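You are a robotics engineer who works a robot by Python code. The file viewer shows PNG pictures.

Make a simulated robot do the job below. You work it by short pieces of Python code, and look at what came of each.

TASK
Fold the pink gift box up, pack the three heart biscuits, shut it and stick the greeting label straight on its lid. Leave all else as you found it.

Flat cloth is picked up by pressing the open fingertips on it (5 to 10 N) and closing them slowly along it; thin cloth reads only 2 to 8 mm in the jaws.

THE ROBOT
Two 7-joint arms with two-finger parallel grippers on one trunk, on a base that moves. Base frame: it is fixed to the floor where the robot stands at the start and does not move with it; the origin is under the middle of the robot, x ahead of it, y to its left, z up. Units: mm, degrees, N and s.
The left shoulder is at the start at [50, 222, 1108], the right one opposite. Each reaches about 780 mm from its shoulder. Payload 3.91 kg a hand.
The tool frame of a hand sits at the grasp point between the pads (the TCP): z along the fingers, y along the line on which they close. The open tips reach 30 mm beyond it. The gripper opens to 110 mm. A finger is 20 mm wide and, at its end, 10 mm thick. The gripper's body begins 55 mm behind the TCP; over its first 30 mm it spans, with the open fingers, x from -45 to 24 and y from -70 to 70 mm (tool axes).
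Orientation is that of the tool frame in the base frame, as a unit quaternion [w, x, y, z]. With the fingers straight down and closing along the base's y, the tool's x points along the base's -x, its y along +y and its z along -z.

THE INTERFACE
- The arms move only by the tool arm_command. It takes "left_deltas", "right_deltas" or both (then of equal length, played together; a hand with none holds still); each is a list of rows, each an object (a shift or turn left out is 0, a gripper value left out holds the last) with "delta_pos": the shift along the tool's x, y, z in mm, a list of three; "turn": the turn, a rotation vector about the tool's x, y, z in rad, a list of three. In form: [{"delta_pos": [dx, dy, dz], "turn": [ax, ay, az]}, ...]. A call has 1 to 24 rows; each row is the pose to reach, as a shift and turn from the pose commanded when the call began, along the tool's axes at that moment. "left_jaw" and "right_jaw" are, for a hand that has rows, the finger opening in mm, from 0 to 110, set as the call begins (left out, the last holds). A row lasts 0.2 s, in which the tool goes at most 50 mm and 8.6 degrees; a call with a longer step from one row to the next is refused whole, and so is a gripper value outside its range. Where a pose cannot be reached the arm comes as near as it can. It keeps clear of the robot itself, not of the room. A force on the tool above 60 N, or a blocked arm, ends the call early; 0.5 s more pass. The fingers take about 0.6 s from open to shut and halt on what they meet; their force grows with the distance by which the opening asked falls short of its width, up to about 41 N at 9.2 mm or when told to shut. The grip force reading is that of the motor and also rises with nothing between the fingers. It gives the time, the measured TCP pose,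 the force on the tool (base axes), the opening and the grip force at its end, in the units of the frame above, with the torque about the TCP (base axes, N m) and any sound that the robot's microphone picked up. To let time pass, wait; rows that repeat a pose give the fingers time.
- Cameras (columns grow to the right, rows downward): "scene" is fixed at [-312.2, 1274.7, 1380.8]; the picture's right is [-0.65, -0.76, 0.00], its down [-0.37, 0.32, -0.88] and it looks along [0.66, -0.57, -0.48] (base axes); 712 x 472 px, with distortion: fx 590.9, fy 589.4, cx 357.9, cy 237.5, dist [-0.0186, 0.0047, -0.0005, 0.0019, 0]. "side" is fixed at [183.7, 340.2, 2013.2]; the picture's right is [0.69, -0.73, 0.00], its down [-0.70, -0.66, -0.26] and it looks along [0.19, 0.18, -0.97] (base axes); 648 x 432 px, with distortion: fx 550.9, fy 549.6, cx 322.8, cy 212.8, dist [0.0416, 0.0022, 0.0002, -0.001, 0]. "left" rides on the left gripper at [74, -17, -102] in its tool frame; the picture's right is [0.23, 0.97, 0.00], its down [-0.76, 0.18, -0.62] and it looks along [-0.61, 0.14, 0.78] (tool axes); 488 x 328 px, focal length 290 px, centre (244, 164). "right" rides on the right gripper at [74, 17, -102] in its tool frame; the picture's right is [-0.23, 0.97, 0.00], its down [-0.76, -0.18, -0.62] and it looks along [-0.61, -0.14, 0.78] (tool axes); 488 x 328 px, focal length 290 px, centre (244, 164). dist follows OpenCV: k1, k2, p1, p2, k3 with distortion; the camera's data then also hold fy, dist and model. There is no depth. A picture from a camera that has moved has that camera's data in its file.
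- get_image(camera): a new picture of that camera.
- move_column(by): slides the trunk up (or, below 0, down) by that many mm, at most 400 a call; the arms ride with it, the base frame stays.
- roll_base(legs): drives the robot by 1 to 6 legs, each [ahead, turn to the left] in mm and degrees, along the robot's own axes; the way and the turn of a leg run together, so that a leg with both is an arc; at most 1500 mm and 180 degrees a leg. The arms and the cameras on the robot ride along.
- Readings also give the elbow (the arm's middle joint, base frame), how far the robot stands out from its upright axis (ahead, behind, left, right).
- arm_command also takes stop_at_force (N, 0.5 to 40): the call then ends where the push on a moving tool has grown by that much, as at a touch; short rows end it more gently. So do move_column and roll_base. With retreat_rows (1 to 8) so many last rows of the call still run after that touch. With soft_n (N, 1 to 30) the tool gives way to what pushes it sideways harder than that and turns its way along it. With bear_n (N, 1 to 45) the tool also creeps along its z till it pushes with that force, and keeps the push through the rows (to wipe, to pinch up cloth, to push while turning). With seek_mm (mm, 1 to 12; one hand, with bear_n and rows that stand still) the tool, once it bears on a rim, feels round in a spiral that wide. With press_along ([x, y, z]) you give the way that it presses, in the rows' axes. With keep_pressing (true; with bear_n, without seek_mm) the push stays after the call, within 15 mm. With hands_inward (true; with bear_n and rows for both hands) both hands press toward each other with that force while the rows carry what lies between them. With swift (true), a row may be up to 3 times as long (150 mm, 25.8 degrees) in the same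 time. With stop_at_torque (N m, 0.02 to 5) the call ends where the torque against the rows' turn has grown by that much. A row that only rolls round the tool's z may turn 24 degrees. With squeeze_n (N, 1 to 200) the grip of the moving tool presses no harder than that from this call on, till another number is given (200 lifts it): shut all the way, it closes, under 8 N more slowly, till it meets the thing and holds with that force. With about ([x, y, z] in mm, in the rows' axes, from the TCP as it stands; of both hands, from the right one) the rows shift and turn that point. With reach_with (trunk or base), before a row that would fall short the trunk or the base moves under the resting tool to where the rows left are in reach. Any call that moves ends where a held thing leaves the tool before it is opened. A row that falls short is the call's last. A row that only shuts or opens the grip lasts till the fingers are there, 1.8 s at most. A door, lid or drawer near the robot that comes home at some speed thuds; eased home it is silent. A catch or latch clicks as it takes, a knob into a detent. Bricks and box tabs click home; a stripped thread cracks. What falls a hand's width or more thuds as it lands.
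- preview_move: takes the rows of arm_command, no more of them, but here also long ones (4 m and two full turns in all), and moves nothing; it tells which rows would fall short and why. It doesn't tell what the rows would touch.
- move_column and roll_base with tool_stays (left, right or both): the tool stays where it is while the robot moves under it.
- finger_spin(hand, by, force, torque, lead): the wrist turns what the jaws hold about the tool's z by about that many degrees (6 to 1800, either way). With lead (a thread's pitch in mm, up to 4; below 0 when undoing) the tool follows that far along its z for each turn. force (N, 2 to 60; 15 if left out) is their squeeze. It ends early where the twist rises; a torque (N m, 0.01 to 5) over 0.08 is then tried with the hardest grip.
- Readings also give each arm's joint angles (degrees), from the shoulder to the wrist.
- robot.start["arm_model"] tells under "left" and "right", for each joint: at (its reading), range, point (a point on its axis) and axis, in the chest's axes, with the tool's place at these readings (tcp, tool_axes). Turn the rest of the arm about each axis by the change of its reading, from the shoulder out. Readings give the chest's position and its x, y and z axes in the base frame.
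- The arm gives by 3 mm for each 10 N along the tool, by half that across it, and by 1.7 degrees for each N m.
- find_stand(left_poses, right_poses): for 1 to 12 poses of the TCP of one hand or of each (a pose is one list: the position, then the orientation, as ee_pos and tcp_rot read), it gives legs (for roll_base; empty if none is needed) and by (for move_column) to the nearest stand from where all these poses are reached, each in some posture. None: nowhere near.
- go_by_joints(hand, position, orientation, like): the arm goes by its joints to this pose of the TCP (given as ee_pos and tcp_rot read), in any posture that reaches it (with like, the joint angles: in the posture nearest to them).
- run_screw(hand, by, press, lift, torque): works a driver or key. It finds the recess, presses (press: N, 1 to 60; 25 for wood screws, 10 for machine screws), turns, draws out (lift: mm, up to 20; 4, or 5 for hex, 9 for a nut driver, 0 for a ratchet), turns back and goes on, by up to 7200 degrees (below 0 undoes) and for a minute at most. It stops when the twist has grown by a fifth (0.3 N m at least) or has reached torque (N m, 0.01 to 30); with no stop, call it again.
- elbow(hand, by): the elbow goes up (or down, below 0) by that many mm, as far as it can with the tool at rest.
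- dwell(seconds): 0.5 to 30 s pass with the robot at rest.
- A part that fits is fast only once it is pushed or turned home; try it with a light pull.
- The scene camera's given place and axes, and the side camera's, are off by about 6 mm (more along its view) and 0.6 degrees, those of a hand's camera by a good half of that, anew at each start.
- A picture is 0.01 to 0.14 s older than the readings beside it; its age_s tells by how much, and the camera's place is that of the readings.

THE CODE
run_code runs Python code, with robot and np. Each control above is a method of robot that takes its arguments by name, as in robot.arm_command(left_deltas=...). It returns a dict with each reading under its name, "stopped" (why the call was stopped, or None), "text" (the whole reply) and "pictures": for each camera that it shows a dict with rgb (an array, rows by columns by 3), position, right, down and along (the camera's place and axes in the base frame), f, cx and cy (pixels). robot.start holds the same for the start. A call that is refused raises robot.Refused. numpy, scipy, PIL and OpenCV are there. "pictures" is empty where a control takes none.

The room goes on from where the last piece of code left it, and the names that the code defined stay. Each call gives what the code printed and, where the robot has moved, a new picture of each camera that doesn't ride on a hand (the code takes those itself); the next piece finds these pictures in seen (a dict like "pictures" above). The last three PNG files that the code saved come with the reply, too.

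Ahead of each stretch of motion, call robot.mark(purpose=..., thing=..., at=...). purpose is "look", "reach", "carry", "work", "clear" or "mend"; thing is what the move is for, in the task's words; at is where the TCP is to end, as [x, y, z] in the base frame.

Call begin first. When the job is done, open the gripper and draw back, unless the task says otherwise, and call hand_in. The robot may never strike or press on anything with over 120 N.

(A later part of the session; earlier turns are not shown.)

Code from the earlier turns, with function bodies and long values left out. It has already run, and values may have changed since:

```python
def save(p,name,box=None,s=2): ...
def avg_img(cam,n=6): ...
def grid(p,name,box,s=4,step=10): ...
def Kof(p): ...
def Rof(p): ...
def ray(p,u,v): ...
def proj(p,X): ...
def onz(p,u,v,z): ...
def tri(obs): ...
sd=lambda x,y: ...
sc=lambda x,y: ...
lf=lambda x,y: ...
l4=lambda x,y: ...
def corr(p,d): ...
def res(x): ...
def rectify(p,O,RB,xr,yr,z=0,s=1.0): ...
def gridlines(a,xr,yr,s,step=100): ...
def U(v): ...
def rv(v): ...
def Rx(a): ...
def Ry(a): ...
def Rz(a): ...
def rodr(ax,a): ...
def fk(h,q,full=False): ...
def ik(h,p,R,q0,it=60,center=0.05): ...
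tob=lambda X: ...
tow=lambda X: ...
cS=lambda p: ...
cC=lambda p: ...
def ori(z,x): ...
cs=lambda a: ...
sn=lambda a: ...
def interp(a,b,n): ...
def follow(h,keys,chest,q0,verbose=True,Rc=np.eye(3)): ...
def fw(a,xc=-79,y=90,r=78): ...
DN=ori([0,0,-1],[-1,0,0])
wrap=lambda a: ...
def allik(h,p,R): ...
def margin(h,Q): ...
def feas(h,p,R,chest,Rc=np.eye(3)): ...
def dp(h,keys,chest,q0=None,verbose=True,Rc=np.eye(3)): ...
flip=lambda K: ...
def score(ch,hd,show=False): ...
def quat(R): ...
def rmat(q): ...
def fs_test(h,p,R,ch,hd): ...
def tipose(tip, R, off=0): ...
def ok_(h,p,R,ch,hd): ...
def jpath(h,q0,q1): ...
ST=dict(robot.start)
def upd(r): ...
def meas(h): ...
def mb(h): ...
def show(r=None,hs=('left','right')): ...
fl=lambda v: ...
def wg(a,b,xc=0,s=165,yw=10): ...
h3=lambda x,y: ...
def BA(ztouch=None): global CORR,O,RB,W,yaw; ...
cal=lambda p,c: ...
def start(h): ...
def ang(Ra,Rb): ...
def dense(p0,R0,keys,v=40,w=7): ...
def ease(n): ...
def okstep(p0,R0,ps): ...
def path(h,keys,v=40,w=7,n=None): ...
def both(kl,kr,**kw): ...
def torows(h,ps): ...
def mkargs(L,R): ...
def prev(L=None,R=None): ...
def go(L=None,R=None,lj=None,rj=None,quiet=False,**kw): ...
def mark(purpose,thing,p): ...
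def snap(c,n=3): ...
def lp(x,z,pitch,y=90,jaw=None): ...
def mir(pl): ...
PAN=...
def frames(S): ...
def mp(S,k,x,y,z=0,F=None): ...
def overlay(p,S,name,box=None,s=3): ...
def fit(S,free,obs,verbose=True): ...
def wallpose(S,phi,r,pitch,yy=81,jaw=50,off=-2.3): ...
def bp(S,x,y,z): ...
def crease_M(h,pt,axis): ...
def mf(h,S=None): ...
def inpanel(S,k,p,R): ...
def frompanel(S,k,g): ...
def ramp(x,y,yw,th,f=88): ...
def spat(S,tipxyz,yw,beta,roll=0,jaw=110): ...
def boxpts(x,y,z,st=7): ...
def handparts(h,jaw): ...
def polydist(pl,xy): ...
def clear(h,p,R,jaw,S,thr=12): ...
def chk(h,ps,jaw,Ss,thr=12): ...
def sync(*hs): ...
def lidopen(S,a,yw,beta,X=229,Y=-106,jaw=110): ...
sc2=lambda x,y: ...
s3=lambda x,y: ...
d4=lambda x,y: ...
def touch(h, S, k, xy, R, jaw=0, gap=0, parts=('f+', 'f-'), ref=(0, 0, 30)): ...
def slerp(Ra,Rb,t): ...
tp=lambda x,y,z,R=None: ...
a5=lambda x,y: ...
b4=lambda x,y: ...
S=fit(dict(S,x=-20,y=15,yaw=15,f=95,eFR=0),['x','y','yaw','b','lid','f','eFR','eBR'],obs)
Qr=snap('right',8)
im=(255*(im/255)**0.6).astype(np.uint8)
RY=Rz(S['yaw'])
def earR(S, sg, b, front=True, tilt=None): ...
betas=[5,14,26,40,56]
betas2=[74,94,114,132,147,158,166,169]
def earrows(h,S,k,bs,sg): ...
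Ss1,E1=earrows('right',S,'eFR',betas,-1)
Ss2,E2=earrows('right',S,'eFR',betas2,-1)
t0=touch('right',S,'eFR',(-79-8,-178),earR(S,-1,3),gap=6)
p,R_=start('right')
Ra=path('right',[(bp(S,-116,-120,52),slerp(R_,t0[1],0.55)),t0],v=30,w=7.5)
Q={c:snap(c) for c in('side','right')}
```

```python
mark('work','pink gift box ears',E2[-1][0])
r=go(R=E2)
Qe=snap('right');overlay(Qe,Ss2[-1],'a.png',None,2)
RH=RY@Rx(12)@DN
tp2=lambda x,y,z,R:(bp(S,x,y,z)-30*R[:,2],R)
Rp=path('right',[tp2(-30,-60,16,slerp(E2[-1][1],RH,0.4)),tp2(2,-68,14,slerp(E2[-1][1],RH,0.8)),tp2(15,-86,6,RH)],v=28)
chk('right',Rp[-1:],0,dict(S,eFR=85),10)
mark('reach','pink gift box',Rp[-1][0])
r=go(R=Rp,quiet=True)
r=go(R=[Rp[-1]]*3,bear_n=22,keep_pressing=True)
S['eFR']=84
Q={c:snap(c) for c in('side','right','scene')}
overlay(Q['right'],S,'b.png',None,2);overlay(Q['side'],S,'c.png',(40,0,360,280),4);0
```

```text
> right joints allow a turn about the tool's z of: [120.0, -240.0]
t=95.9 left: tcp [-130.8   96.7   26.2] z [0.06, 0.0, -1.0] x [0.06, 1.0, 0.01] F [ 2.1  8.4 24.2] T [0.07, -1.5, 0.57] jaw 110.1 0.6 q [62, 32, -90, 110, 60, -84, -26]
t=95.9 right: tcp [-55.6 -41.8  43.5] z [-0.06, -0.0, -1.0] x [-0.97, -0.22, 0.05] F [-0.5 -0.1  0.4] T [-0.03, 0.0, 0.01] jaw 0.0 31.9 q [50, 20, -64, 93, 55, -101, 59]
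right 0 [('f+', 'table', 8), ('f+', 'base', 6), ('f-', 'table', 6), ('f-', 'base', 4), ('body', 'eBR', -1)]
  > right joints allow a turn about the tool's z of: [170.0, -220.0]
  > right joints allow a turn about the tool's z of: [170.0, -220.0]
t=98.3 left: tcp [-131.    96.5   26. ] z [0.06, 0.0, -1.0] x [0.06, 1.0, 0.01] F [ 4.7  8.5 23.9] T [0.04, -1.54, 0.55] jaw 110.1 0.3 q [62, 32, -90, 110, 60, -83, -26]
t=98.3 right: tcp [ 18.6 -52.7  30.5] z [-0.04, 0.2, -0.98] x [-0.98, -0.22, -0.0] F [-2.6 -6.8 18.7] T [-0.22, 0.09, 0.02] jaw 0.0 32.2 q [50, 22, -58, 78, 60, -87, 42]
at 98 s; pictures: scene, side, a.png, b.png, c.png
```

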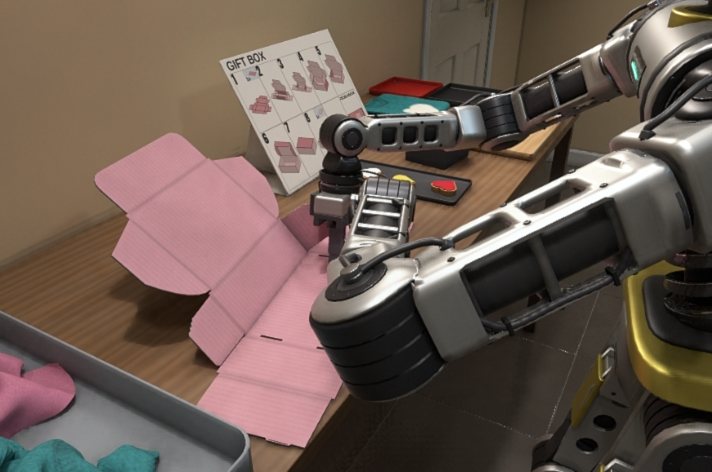

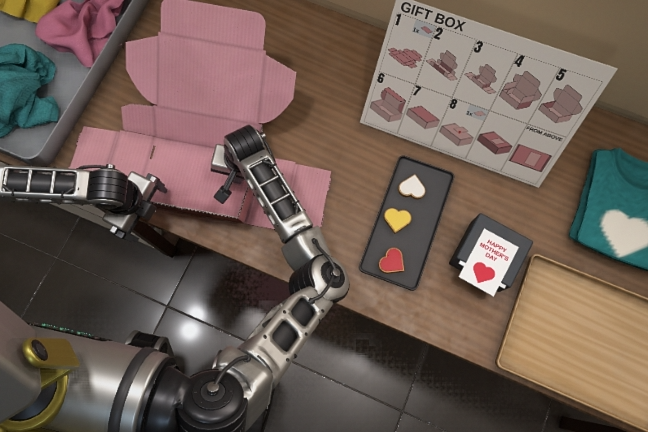

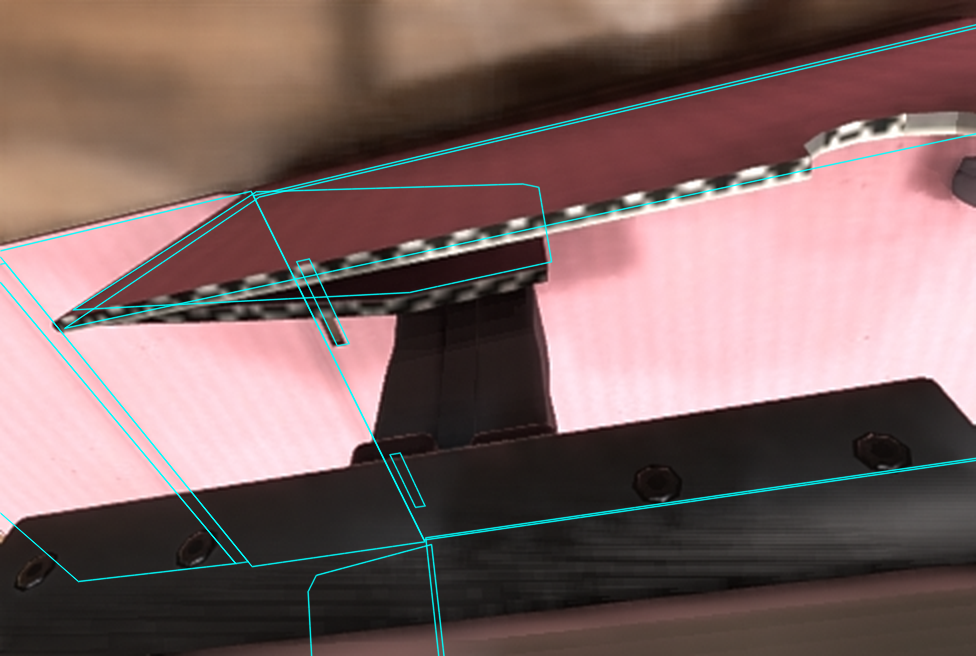

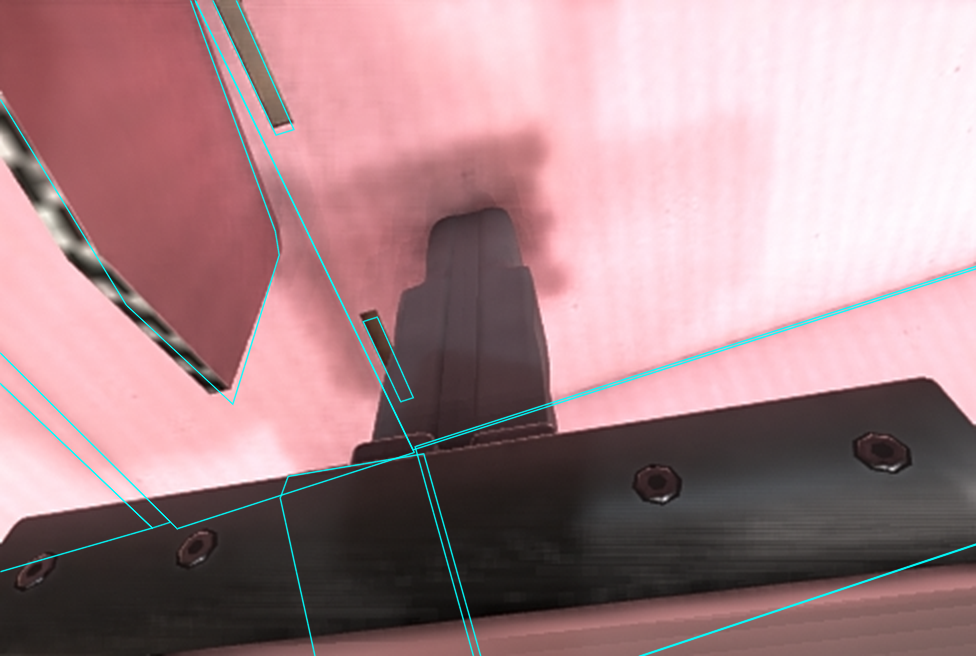

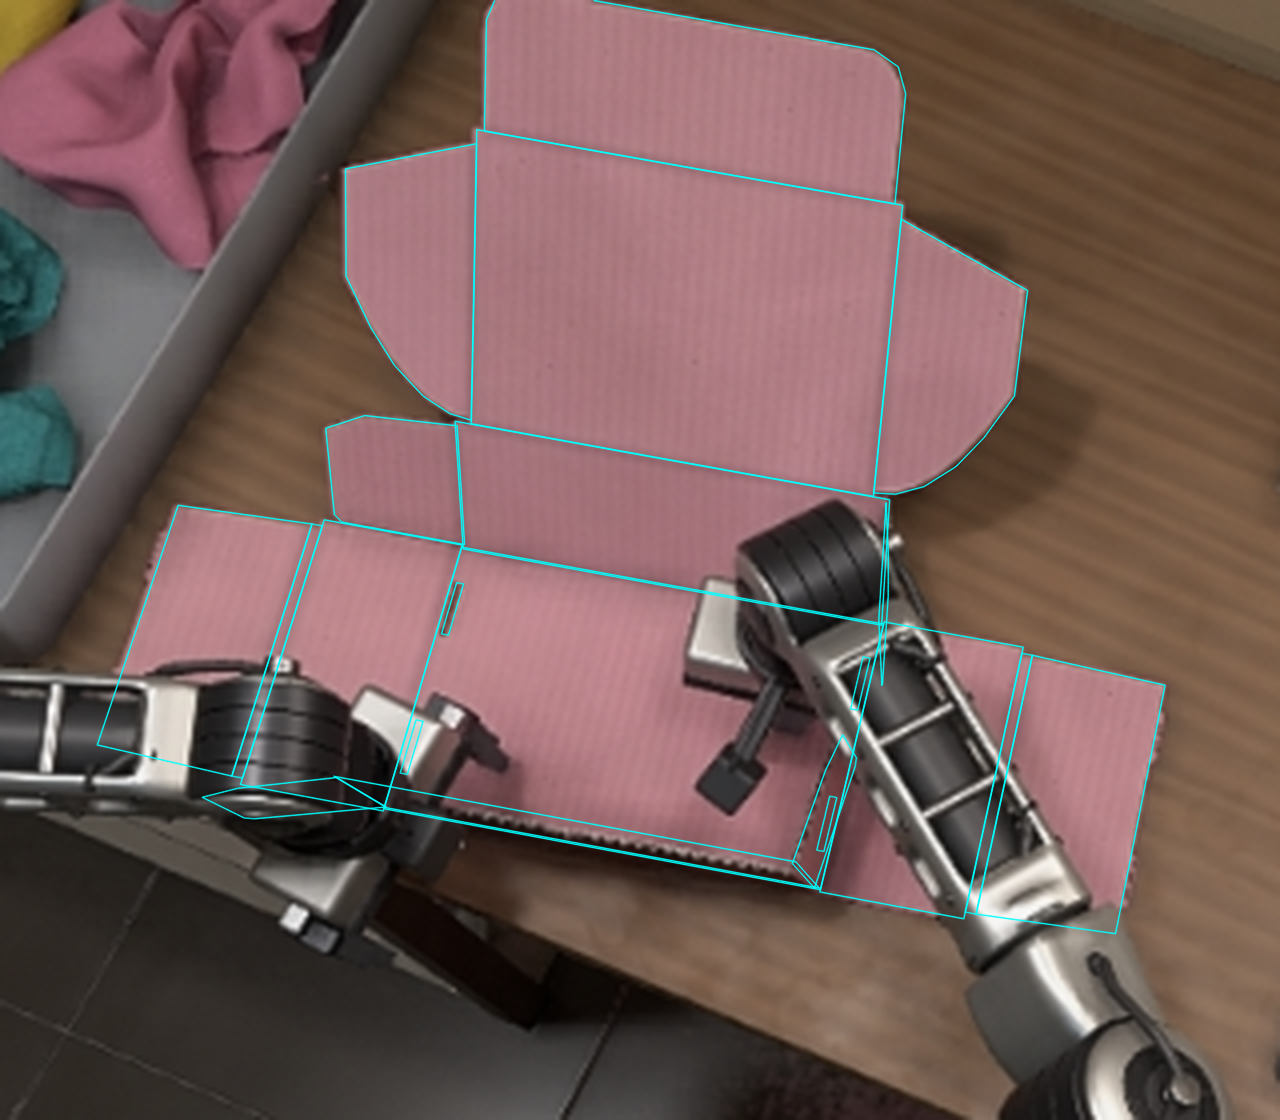

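```python
S.update(f=83,eFR=84,eBR=75)
sync('left');p,R_=start('left')
RT=earR(S,1,-14,tilt=5)
L=path('left',[(p+[0,3,55],slerp(R_,RT,0.04)),(p+[-8,25,108],slerp(R_,RT,0.3))],v=35)
mark('reach','pink gift box ears',bp(S,-115,178,38))
r=go(L);sync('left')
Q={c:snap(c) for c in('side','left','scene')}
overlay(Q['left'],S,'b.png',None,3);0
```

```text
> left joints allow a turn about the tool's z of: [180.0, -170.0]
t=100.7 left: tcp [-139.2  118.3  121.6] z [0.01, 0.01, -1.0] x [-0.45, 0.89, -0.0] F [0.1 0.1 0.8] T [0.02, 0.02, 0.0] jaw 110.1 0.1 q [68, 37, -78, 117, 73, -97, 3]
t=100.7 right: tcp [ 18.7 -52.4  30.4] z [-0.05, 0.2, -0.98] x [-0.97, -0.22, -0.0] F [-6.1 -5.8 20.1] T [-0.23, 0.15, 0.02] jaw 0.0 32.0 q [50, 22, -58, 78, 60, -87, 42]
at 101 s; pictures: scene, side, b.png
```

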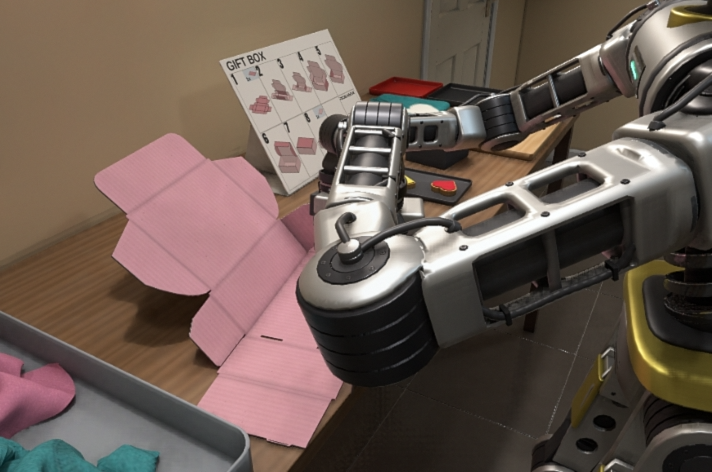

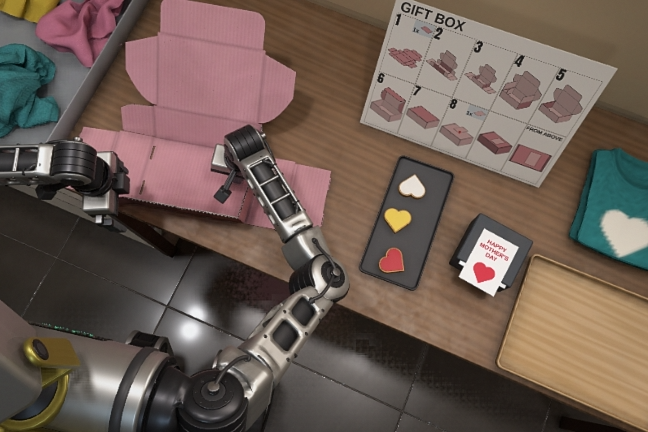

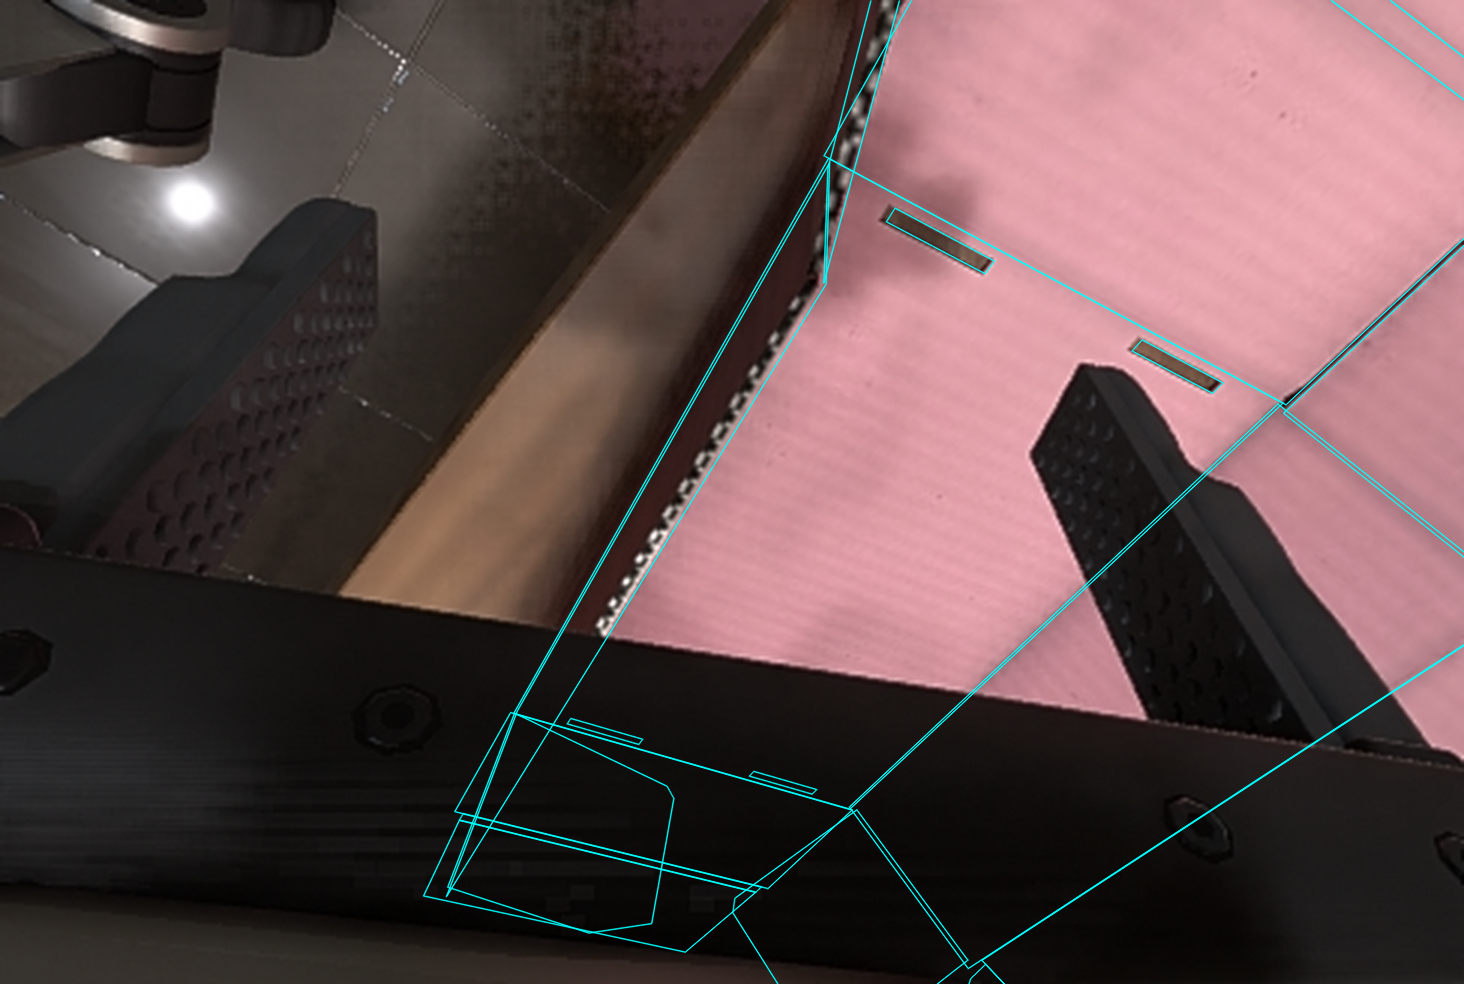

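```python
print(S)
print(PAN)
ps=snap('side'); pc=snap('scene'); pl=snap('left')
save(ps,'a.png'); save(pc,'b.png'); save(pl,'c.png')
```

```text
{'f': 83, 'b': 50.60401488969558, 'lid': -11.042230722064032, 'flap': 0.0, 'eFL': -16, 'eFR': 84, 'eBL': 0.0, 'eBR': 75, 'wL': 0.0, 'wR': 0.0, 'oL': 0, 'sL': 0.0, 'iL': 0.0, 'oR': 0, 'sR': 0.0, 'iR': 0.0, 'x': -15.3775715563152, 'y': 32.303217276408496, 'z': 0, 'yaw': 12.831162017309596, 'pitch': 0, 'roll': 0}
{'base': (None, None, None, [(-79, 122), (79, 122), (79, -122), (-79, -122)]), 'f': ('base', (-79, 0), (0, 1), [(-79, 121), (-157, 121), (-157, -121), (-79, -121)]), 'b': ('base', (79, 0), (0, -1), [(79, 121), (157.5, 121), (157.5, -121), (79, -121)]), 'lid': ('b', (157.5, 0), (0, -1), [(157.5, 112), (312, 112), (312, -112), (157.5, -112)]), 'flap': ('lid', (312, 0), (0, -1), [(312, 108), (366, 108), (378, 103), (384, 90), (384, -90), (378, -103), (366, -108), (312, -108)]), 'eFL': ('f', (0, 120), (1, 0), [(-82, 120), (-82, 191), (-86, 195), (-139, 195), (-151, 172), (-155, 120)]), 'eFR': ('f', (0, -120), (-1, 0), [(-82, -120), (-82, -191), (-86, -195), (-139, -195), (-151, -172), (-155, -120)]), 'eBL': ('b', (0, 120), (1, 0), [(82, 120), (82, 191), (86, 195), (139, 195), (151, 172), (155, 120)]), 'eBR': ('b', (0, -120), (-1, 0), [(82, -120), (82, -191), (86, -195), (139, -195), (151, -172), (155, -120)]), 'wL': ('lid', (0, 112), (1, 0), [(159.5, 112), (161, 124), (168, 139), (182, 155), (200, 168), (225, 181.5), (280.5, 181.5), (305, 112)]), 'wR': ('lid', (0, -112), (-1, 0), [(159.5, -112), (161, -124), (168, -139), (182, -155), (200, -168), (225, -181.5), (280.5, -181.5), (305, -112)]), 'oL': ('base', (0, 122), (1, 0), [(-80.3, 122), (80.3, 122), (80.3, 202), (-80.3, 202)]), 'sL': ('oL', (0, 202), (1, 0), [(-76.5, 202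), (76.5, 202), (76.5, 208), (-76.5, 208)]), 'iL': ('sL', (0, 208), (1, 0), [(-76.5, 208), (76.5, 208), (73, 284.5), (-73, 284.5)]), 'oR': ('base', (0, -122), (-1, 0), [(-80.3, -122), (80.3, -122), (80.3, -202), (-80.3, -202)]), 'sR': ('oR', (0, -202), (-1, 0), [(-76.5, -202), (76.5, -202), (76.5, -208), (-76.5, -208)]), 'iR': ('sR', (0, -208), (-1, 0), [(-76.5, -208), (76.5, -208), (73, -284.5), (-73, -284.5)])}
at 101 s; pictures: a.png, b.png, c.png
```

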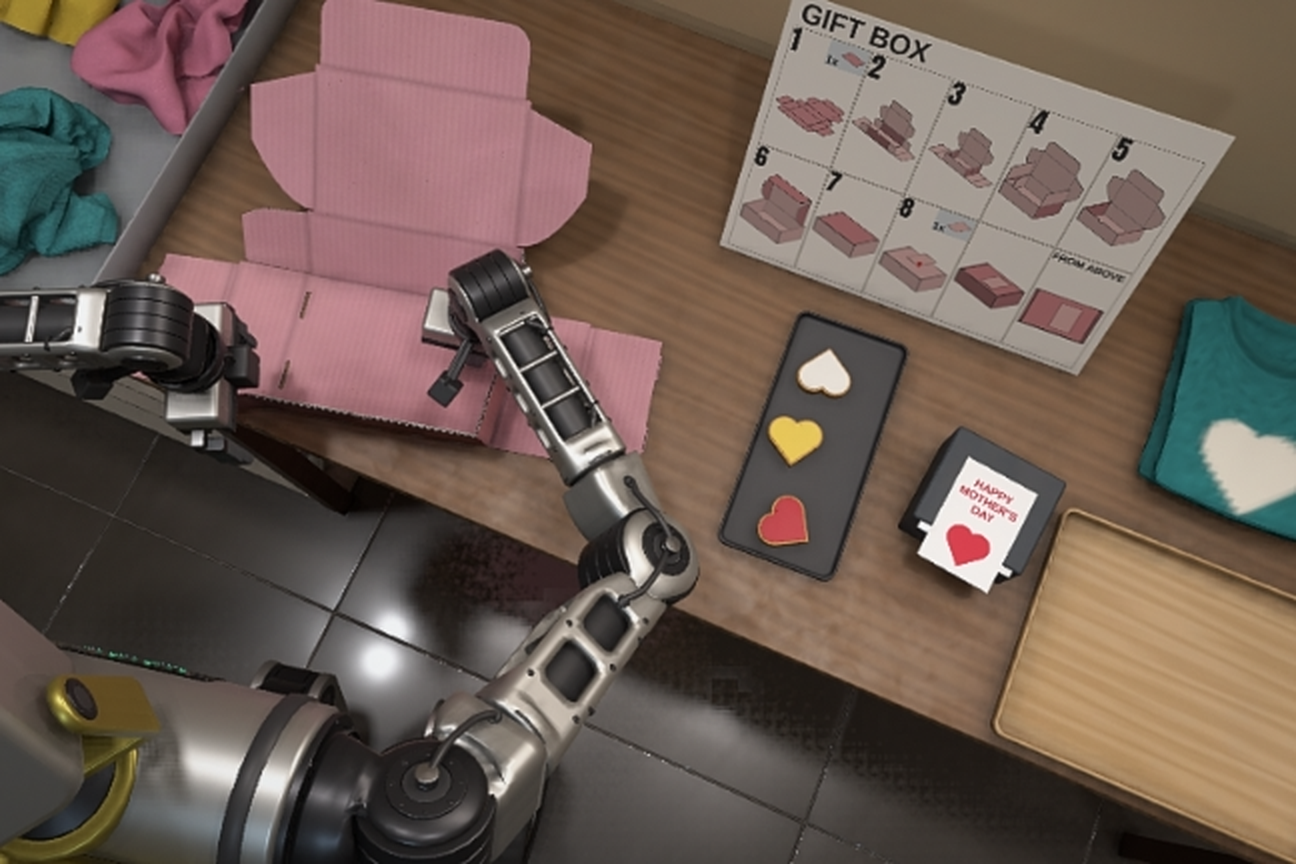

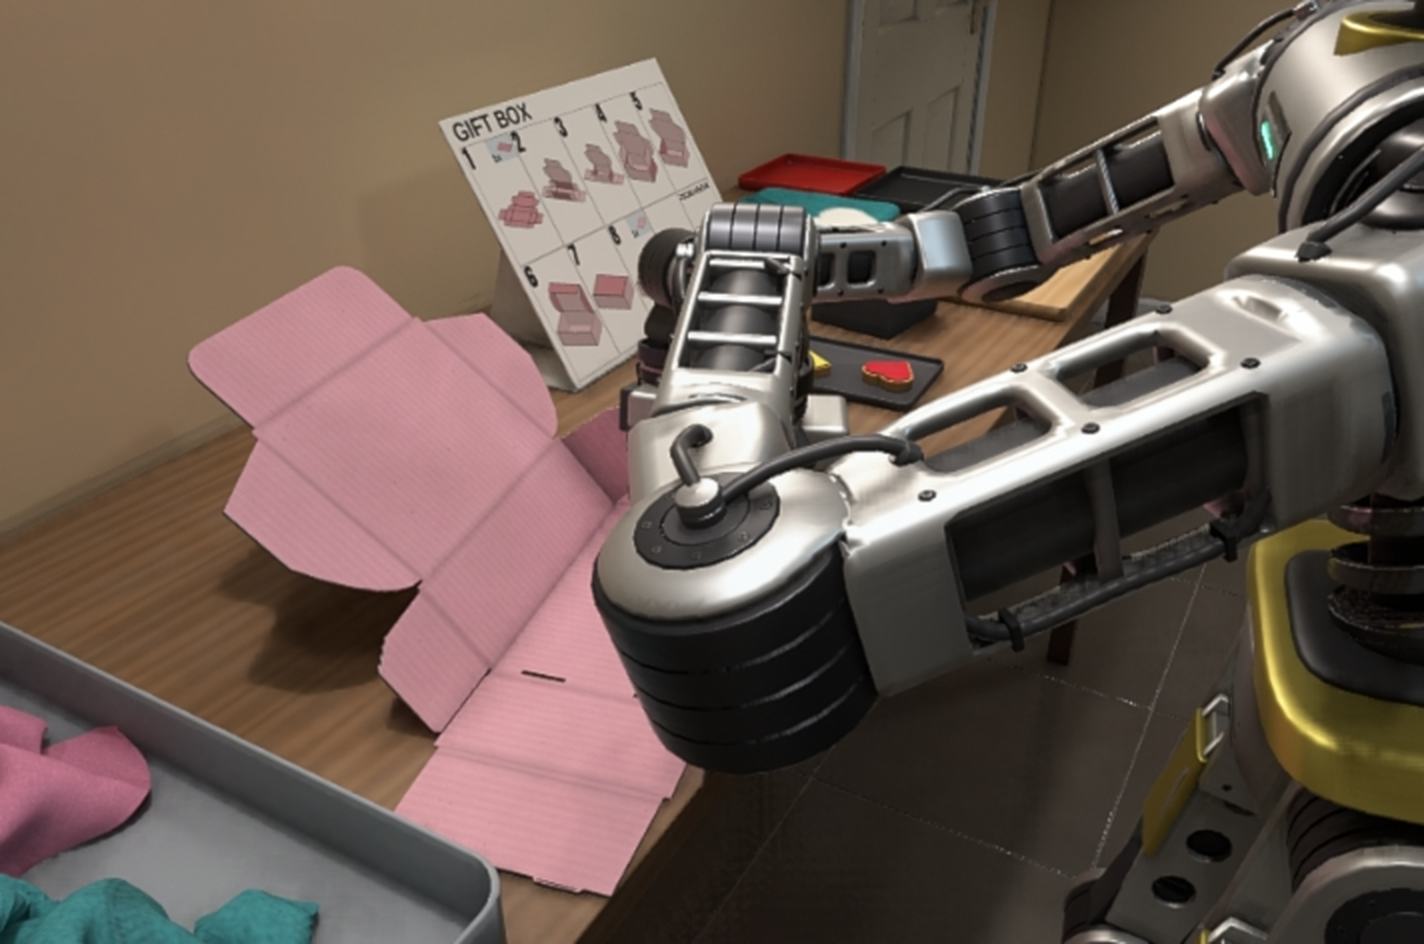

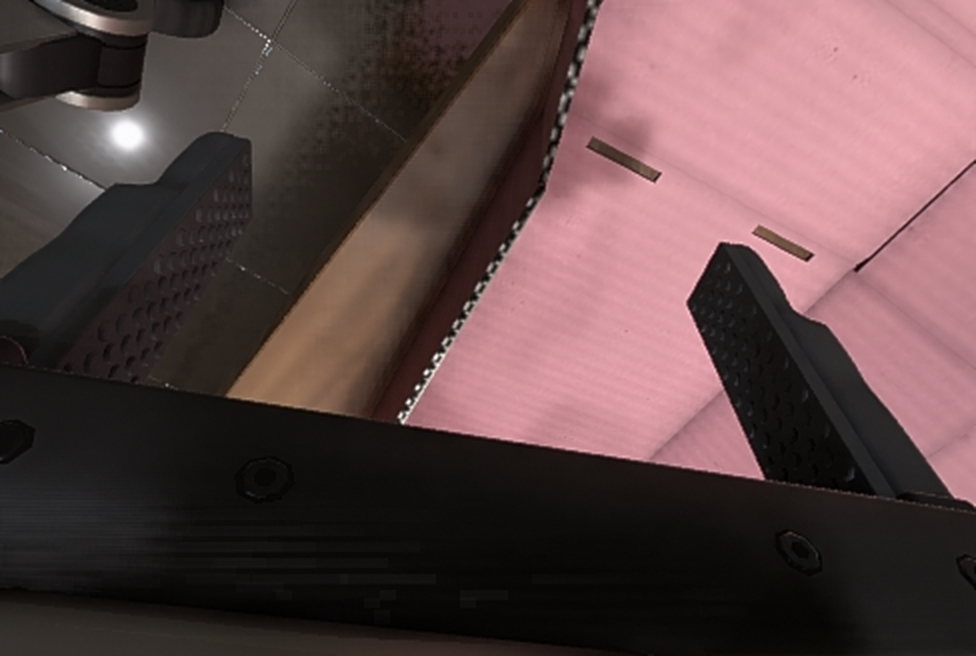

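```python
overlay(pl,S,'a.png',s=2)
print(mb('left'),mb('right'))
print({k:v for k,v in ST.items() if k not in('pictures','text')})
```

```text
(array([-139.2,  118.3,  121.6]), array([[-0.5,  0.9,  0. ],
       [ 0.9,  0.5,  0. ],
       [-0. ,  0. , -1. ]])) (array([ 18.7, -52.4,  30.4]), array([[-1. , -0.2, -0. ],
       [-0.2,  1. ,  0.2],
       [-0. ,  0.2, -1. ]]))
{'stopped': None, 'time': 100.7, 'left_ee_pos': [148.2, 854.1, 974.7], 'left_tcp_rot': [0.003, 0.37, 0.929, 0.007], 'left_ft_force': [0.1, 0.1, 0.8], 'left_torque': [0.01, 0.02, 0.0], 'left_grip_width': 110.1, 'left_gripper_force': 0.1, 'left_joint angles': [67.9, 37.0, -77.9, 117.2, 73.0, -96.6, 3.4], 'left_elbow': [-62.2, 1049.1, 1135.5], 'right_ee_pos': [354.5, 746.7, 883.5], 'right_tcp_rot': [-0.029, -0.279, 0.955, 0.1], 'right_ft_force': [-3.8, -7.5, 20.1], 'right_torque': [-0.27, 0.06, 0.02], 'right_grip_width': 0.0, 'right_gripper_force': 32.0, 'right_joint angles': [50.3, 21.5, -57.7, 78.5, 60.0, -87.2, 42.4], 'right_elbow': [287.1, 442.0, 1050.0], 'trunk travel left (down, up)': [-469.0, 14.0], 'robot x, y, heading': [-109.9, 572.5, 30.3], 'stands out': [538.0, 293.0, 449.0, 390.0], 'chest position': [-111.3, 572.8, 1227.4], 'chest axes': [[0.862, 0.507, 0.0022], [-0.507, 0.862, 0.0003], [-0.0018, -0.0014, 1.0]], 'arm_model': {'left': {'at': [-8.82, 126.43, 18.21, 87.69, 125.91, -97.23, 8.94], 'range': [[-66.0, 170.0], [-23.0, 147.0], [-147.0, 147.0], [2.0, 144.0], [-164.0, 164.0], [-115.0, 115.0], [-172.0, 172.0]], 'point': [[50.0, 157.8, 0.0], [50.0, 222.2, 0.0], [58.1, 294.1, 52.4], [96.6, 458.0, 176.7], [188.0, 460.1, 200.0], [379.9, 430.1, 224.8], [380.0, 430.2, 169.8]], 'axis': [[0.0, -1.0, 0.0], [0.9882, 0.0, -0.1533], [-0.091, -0.8046, -0.5868], [0.1918, 0.564, -0.8032], [-0.9801, 0.153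, -0.1265], [-0.1542, -0.988, -0.0004], [-0.0008, -0.0003, 1.0]], 'slides': [False, False, False, False, False, False, False], 'tcp': [380.1, 430.2, 34.8], 'tool_axes': [[-1.0, -0.0011, -0.0008], [-0.0011, 1.0, 0.0003], [0.0008, 0.0003, -1.0]]}, 'right': {'at': [111.83, 6.3, -64.15, 99.33, -61.99, 112.08, -76.38], 'range': [[-66.0, 170.0], [-23.0, 147.0], [-147.0, 147.0], [2.0, 144.0], [-164.0, 164.0], [-115.0, 115.0], [-172.0, 172.0]], 'point': [[50.0, -157.8, 0.0], [50.0, -222.2, 0.0], [132.4, -232.0, 33.0], [323.2, -237.0, 118.8], [321.0, -153.3, 162.2], [278.0, 23.1, 235.8], [278.1, 23.1, 180.8]], 'axis': [[0.0, -1.0, 0.0], [0.3719, 0.0, -0.9283], [0.9227, -0.1097, 0.3696], [-0.3791, -0.4334, 0.8176], [-0.2191, 0.9004, 0.3757], [-0.9718, -0.236, -0.0012], [0.0013, 0.0, -1.0]], 'slides': [False, False, False, False, False, False, False], 'tcp': [278.3, 23.1, 45.8], 'tool_axes': [[-1.0, -0.0005, -0.0013], [-0.0005, 1.0, 0.0], [0.0013, 0.0, -1.0]]}}, "left joints allow a turn about the tool's z of": [180.0, -170.0], "right joints allow a turn about the tool's z of": [170.0, -220.0], 'stopped in row 7 (right hand)': "the force on the tool changed by as much as was asked; the commanded pose now lies on the row's line, as far along as the tool got", 'left_mean force': [1.02, 9.65, 23.47], 'right_mean force': [-0.07, -4.5, 10.6], 'right_still pressing with': 22, 'left_still pressing with': 25}
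at 101 s; pictures: a.png
```

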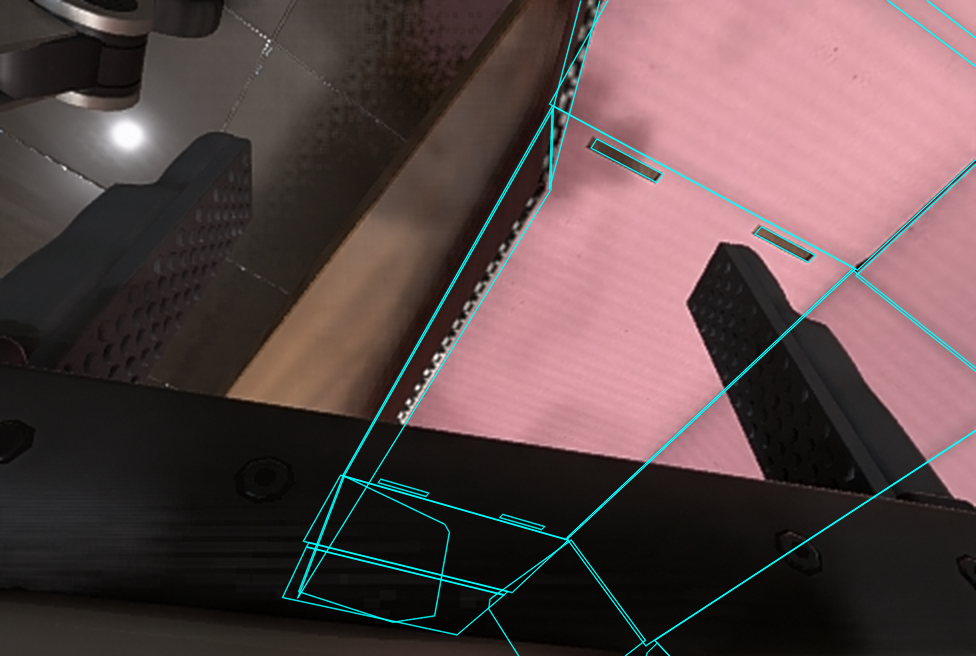

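```python
RT=earR(S,1,-14,tilt=5)
S0=dict(S,eFL=-16)
pT,_=touch('left',S0,'eFL',(-79-9,178),RT,gap=8)
print(pT, Rz(-S['yaw'])@(pT-bp(S,0,0,0)))
p0,R0=start('left')
keys=[(np.array([-165,155,120.]),slerp(R0,RT,0.7)),(pT+[-8,0,55],RT),(pT,RT,25)]
L1=path('left',keys)
jw=[max(0,110-i*30) for i in range(len(L1))]
chk('left',L1,jw,S,thr=10);prev(L=L1)
bs=[-12,-4,5,14,26,40,56]
Ss,L2=earrows('left',S,'eFL',bs,1)
for b,(p,R) in zip(bs,L2): print(b,p,(p+30*R[:,2]))
bs2=[74,94,114,132,147,158,166,169]
Ss2,L3=earrows('left',S,'eFL',bs2,1)
for b,(p,R) in zip(bs2,L3): print(b,p,(p+30*R[:,2]))
chk('left',L2+L3,0,Ss+Ss2,thr=6)
print(okstep(*L1[-1],L2+L3))
prev(L=L1[-3:]+L2+L3)
```

```text
[-171.8  169.3   33. ] [-122.1  168.3   33. ]
left 15 [('f+', 'eFL', 8)]
PREVIEW 16 0 every row is in reach
-12 [-160.8  176.5   32.5] [-158.5  177.6    2.6]
-4 [-152.4  182.3   33.6] [-149.9  183.1    3.8]
5 [-143.8  186.8   35.1] [-140.7  187.3    5.2]
14 [-136.6  189.9   36.4] [-132.4  189.8    6.7]
26 [-126.6  192.7   37.9] [-121.1  191.4    8.4]
40 [-113.5  193.2   39.9] [-107.1  189.9   10.8]
56 [-97.5 189.3  42.5] [-91.6 183.7  13.6]
74 [-80.7 178.3  45.4] [-76.5 170.6  16.7]
94 [-67.2 160.   47.7] [-65.9 151.1  19.1]
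114 [-60.6 140.7  48.4] [-62.1 133.2  19.4]
132 [-60.8 121.1  48. ] [-64.  115.5  18.7]
147 [-66.8 104.3  47. ] [-70.  101.   17.4]
158 [-74.5  93.2  45.6] [-77.1  91.4  15.8]
166 [-81.8  86.2  44.4] [-83.7  85.3  14.4]
169 [-84.9  83.9  43.8] [-86.4  83.2  13.9]
left 0 [('f+', 'table', 5), ('f+', 'eFL', 0), ('f-', 'table', 5), ('f-', 'eFL', 3)]
left 1 [('f+', 'table', 6), ('f+', 'eFL', 0), ('f-', 'table', 6), ('f-', 'eFL', 1)]
left 2 [('f+', 'eFL', 1), ('f-', 'eFL', 0)]
left 3 [('f+', 'eFL', 3), ('f-', 'eFL', 0)]
left 4 [('f+', 'eFL', 5), ('f-', 'eFL', 0)]
left 5 [('f-', 'eFL', 0)]
left 6 [('f-', 'eFL', 0)]
left 7 [('f-', 'eFL', 0)]
left 8 [('f-', 'eFL', 0)]
left 9 [('f-', 'eFL', 0)]
left 10 [('f-', 'eFL', 0)]
left 11 [('f-', 'eFL', 0)]
left 12 [('f+', 'eFL', 4), ('f-', 'eFL', 0)]
left 13 [('f+', 'eFL', 2), ('f-', 'eFL', 0)]
left 14 [('f+', 'eFL', 2), ('f-', 'eFL', 0)]
True
PREVIEW 18 0 every row is in reach
at 101 s; pictures: scene, side
```

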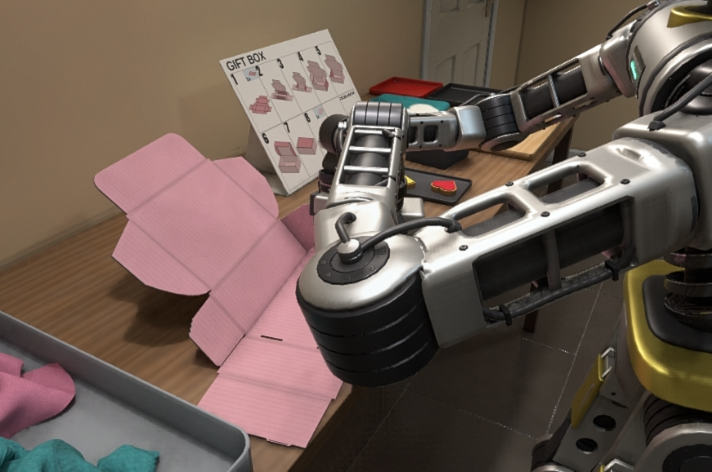

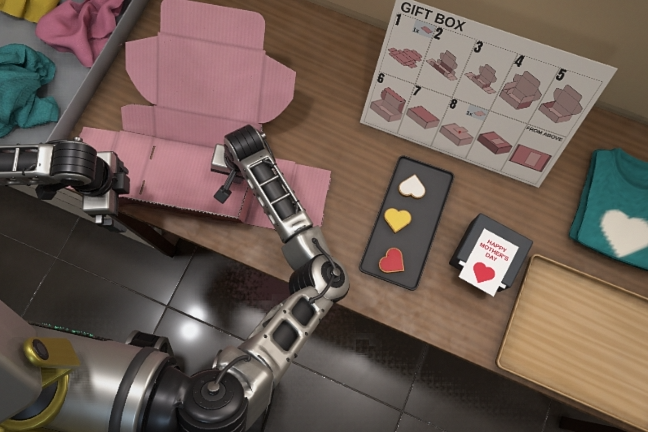

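```python
pT2=pT+[0,0,3]
L1=path('left',[(np.array([-165,155,120.]),slerp(R0,RT,0.7)),(pT2+[-8,0,55],RT),(pT2,RT,25)])
mark('reach','front-left ear of the gift box',pT2)
r=go(L=L1,lj=0)
if not r['stopped']:
    L2b=[(p+[0,0,dz],R) for (p,R),dz in zip(L2,[3,2.5,1.5,1.2,1.2,1.2,1.2])]
    mark('work','front-left ear of the gift box',L3[-1][0])
    r=go(L=L2b,stop_at_force=4)
pl=snap('left');overlay(pl,dict(S,eFL=56),'a.png',s=2)
```

```text
> left joints allow a turn about the tool's z of: [260.0, -130.0]
t=104.4 left: tcp [-171.6  170.8   35.9] z [0.08, 0.04, -1.0] x [-0.97, -0.22, -0.08] F [0.3 0.1 0.5] T [-0.01, -0.03, 0.0] jaw 0.0 28.7 q [51, 48, -78, 121, 54, -88, 73]
t=104.4 right: tcp [ 18.9 -52.3  30.4] z [-0.05, 0.2, -0.98] x [-0.97, -0.22, -0.0] F [-5.2 -6.1 20.3] T [-0.25, 0.12, -0.02] jaw 0.0 31.8 q [50, 22, -58, 78, 60, -87, 42]
  > left joints allow a turn about the tool's z of: [240.0, -120.0]
t=108.2 left: tcp [-96.7 189.1  44. ] z [0.2, -0.19, -0.96] x [-0.96, -0.24, -0.15] F [-0.7  0.   0.2] T [0.05, 0.05, -0.04] jaw 0.0 28.6 q [51, 51, -70, 109, 63, -71, 57]
t=108.2 right: tcp [ 20.1 -51.2  29.9] z [-0.04, 0.21, -0.98] x [-0.98, -0.22, -0.01] F [-2.8 -4.8 21.8] T [-0.16, 0.07, -0.08] jaw 0.0 31.7 q [50, 21, -58, 78, 60, -87, 42]
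at 108 s; pictures: scene, side, a.png
```

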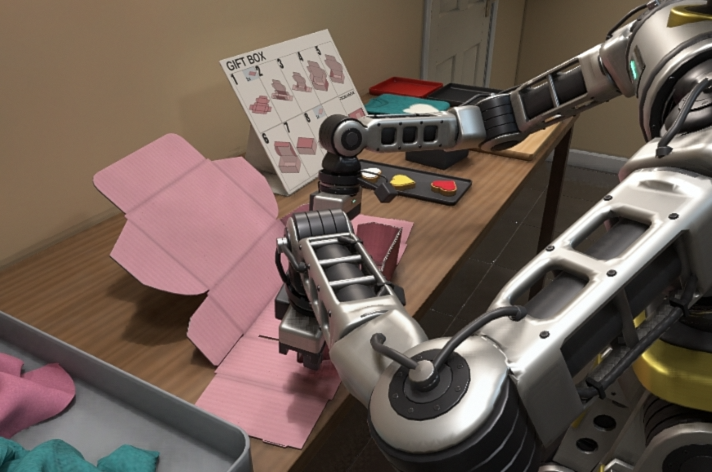

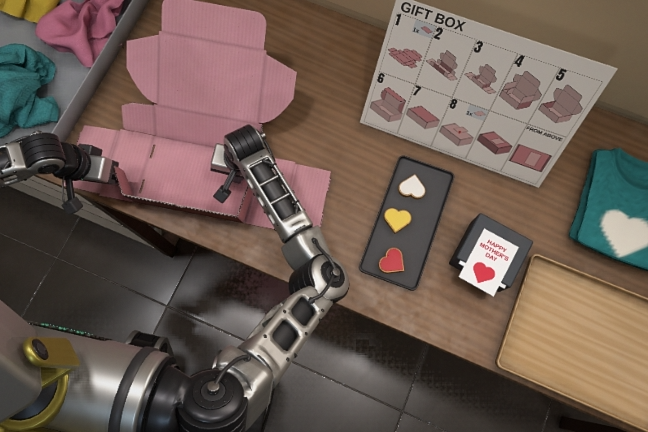

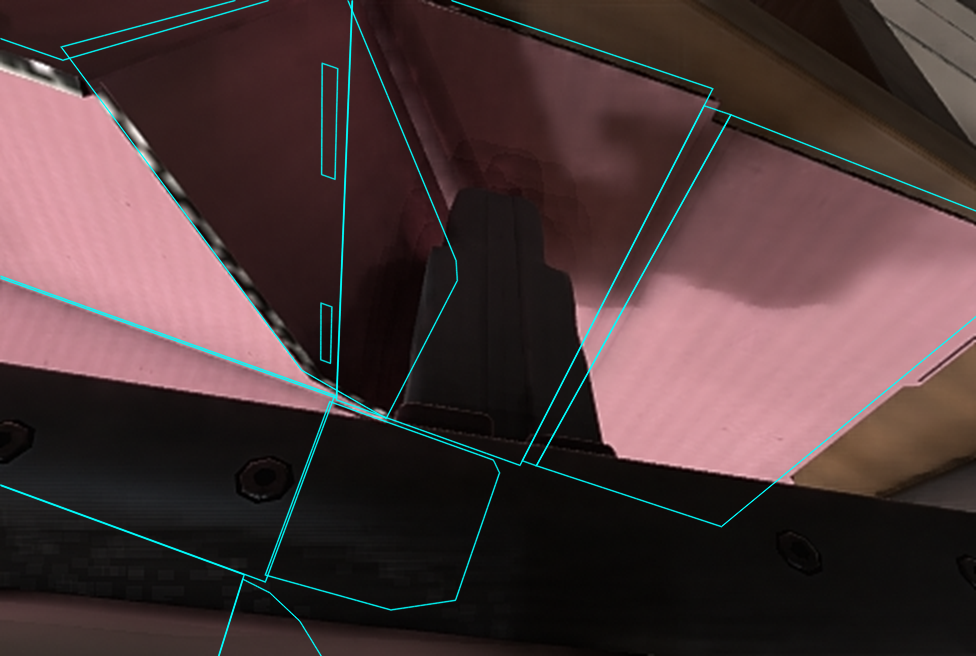

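```python
S['x']+=1.3;S['y']+=1.0
Ss2,L3=earrows('left',S,'eFL',bs2,1)
mark('work','front-left ear of the gift box',L3[-1][0])
r=go(L=L3)
pl=snap('left');overlay(pl,Ss2[-1],'a.png',s=2)
```

```text
> left joints allow a turn about the tool's z of: [240.0, -120.0]
t=110.3 left: tcp [-81.5  83.   43.4] z [-0.05, -0.01, -1.0] x [-0.97, -0.23, 0.06] F [ 1.4 -0.4  0.4] T [-0.02, 0.02, 0.01] jaw 0.0 28.4 q [61, 24, -79, 93, 67, -91, 69]
t=110.3 right: tcp [ 20.2 -51.1  29.8] z [-0.05, 0.21, -0.98] x [-0.97, -0.22, -0.0] F [-3.7 -5.8 22.2] T [-0.17, 0.12, -0.01] jaw 0.0 31.6 q [50, 21, -58, 78, 60, -87, 42]
at 110 s; pictures: scene, side, a.png
```

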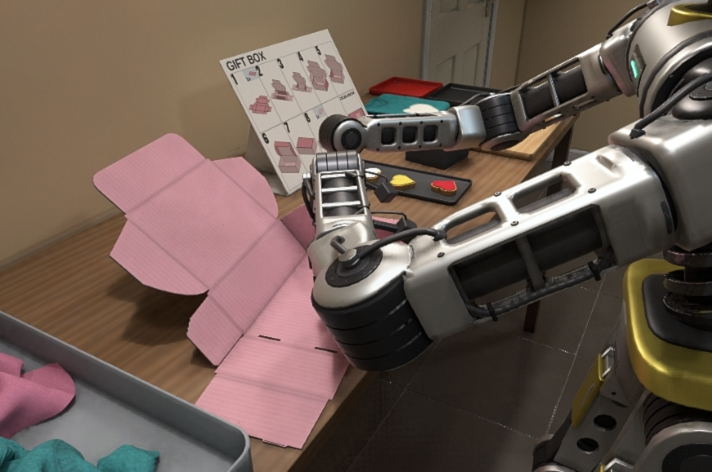

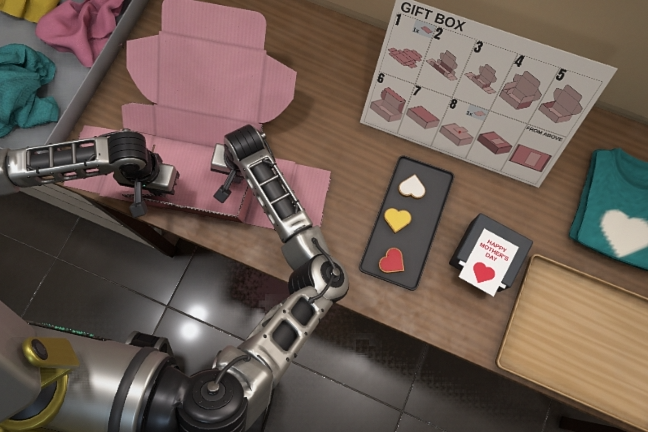

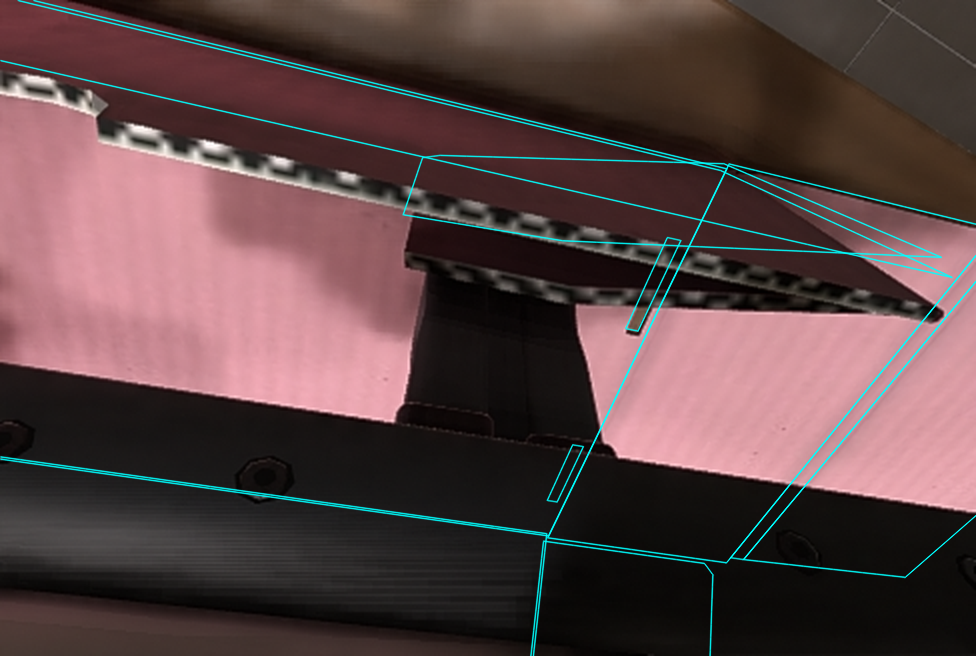

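```python
S['eFL']=85;S['f']=85
def Rbox(S,tilt=0,pitch=0,yaw=0):
    # camera toward robot; tilt>0: hand's body leans to +Y; pitch>0: body leans toward the robot
    return Rz(S['yaw']+yaw)@Rx(-tilt)@Ry(-pitch)@DN
print(Rbox(dict(S,yaw=0),30,0)[:,2],Rbox(dict(S,yaw=0),0,30)[:,2])
def contact(h,S,k,p,R,jaw=0):
    Rf,tf=frames(S)[k];hp=handparts(h,jaw);Pn=np.concatenate([hp['f+'],hp['f-']]);Y=(p+Pn@R.T-tf)@Rf
    m=polydist(PAN[k][3],Y[:,:2])<1.0;i=np.argmax(np.where(m,Y[:,2],-1e9));return Y[i],Pn[i]
bsB=[0,12,26,42,58,76,94,112,130,146,158,167,173]
SsB=[];LB=[]
for b in bsB:
    s_=dict(S,eBL=b,b=50.6+np.interp(b,[0,20,60,90,140,170],[0,7,5,0,-4,-5]))
    hh=np.interp(b,[0,40,90,140,173],[30,30,28,20,16]);dd=np.interp(b,[0,60,173],[58,58,58])
    R=Rbox(S,tilt=np.interp(b,[0,60,100,150],[30,27,16,0]),pitch=np.interp(b,[0,100,150],[0,0,0]))
    p,R=touch('left',s_,'eBL',(79+hh,120+dd),R);SsB.append(s_);LB.append((p,R))
    print(b,Rz(-S['yaw'])@(p+30*R[:,2]-bp(S,0,0,0)),contact('left',s_,'eBL',p,R))
chk('left',LB,0,SsB,thr=12)
```

```text
[ 0.  -0.5 -0.9] [ 0.5  0.  -0.9]
0 [129.9 178.   -4. ] (array([142.3, 189.1,  -2. ]), array([ 10., -16., -20.]))
12 [111.9 183.4  12.5] (array([138.1, 190.4,  -2. ]), array([ 10., -16., -10.]))
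26 [ 93.5 183.5  25.4] (array([135.9, 193.3,  -2. ]), array([ 10., -16.,  -5.]))
42 [ 76.1 177.1  36.8] (array([128.1, 192.7,  -2. ]), array([ 10., -16.,   5.]))
58 [ 61.2 163.   46.6] (array([129.9, 194.1,  -2. ]), array([  5., -16.,   5.]))
76 [ 53.7 146.1  53.9] (array([104.6, 185.8,  -2. ]), array([ 10., -10.,  30.]))
94 [ 51.4 126.8  57.5] (array([115.1, 172.9,  -2. ]), array([-10., -10.,  30.]))
112 [ 51.1 109.7  55.9] (array([111.6, 176. ,  -2. ]), array([-10., -10.,  30.]))
130 [54.8 92.6 50.6] (array([108.2, 179.3,  -2. ]), array([-10., -10.,  30.]))
146 [61.3 78.9 42.5] (array([105.3, 182.3,  -2. ]), array([-10., -10.,  30.]))
158 [68.1 70.5 34.3] (array([103.8, 184.6,  -2. ]), array([-10., -10.,  30.]))
167 [74.2 65.8 27. ] (array([102.7, 186.1,  -2. ]), array([-10., -10.,  30.]))
173 [78.5 63.6 21.8] (array([102. , 187.1,  -2. ]), array([-10., -10.,  30.]))
left 0 [('f+', 'table', -7), ('f+', 'eBL', 9), ('f-', 'table', -2), ('f-', 'eBL', 0), ('body', 'bin', -30), ('body', 'wL', -1)]
left 1 [('f+', 'table', 10), ('f+', 'eBL', 10), ('f-', 'eBL', 0), ('body', 'bin', -13)]
left 2 [('f-', 'eBL', 0), ('body', 'bin', 1)]
left 3 [('f-', 'eBL', 0)]
left 4 [('f+', 'eBL', 9), ('f-', 'eBL', 0)]
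left 5 [('f+', 'eBL', 10), ('f-', 'eBL', 0)]
left 6 [('f+', 'eBL', 9), ('f-', 'eBL', 0)]
left 7 [('f+', 'eBL', 9), ('f-', 'eBL', 0)]
left 8 [('f+', 'eBL', 7), ('f-', 'eBL', 0)]
left 9 [('f+', 'eBL', 5), ('f-', 'eBL', 0)]
left 10 [('f+', 'eBL', 4), ('f-', 'eBL', 0)]
left 11 [('f+', 'eBL', 2), ('f-', 'eBL', 0)]
left 12 [('f+', 'b', 8), ('f+', 'eBL', 1), ('f-', 'b', 8), ('f-', 'eBL', 0)]
at 110 s; pictures: none, as the robot has not moved
```

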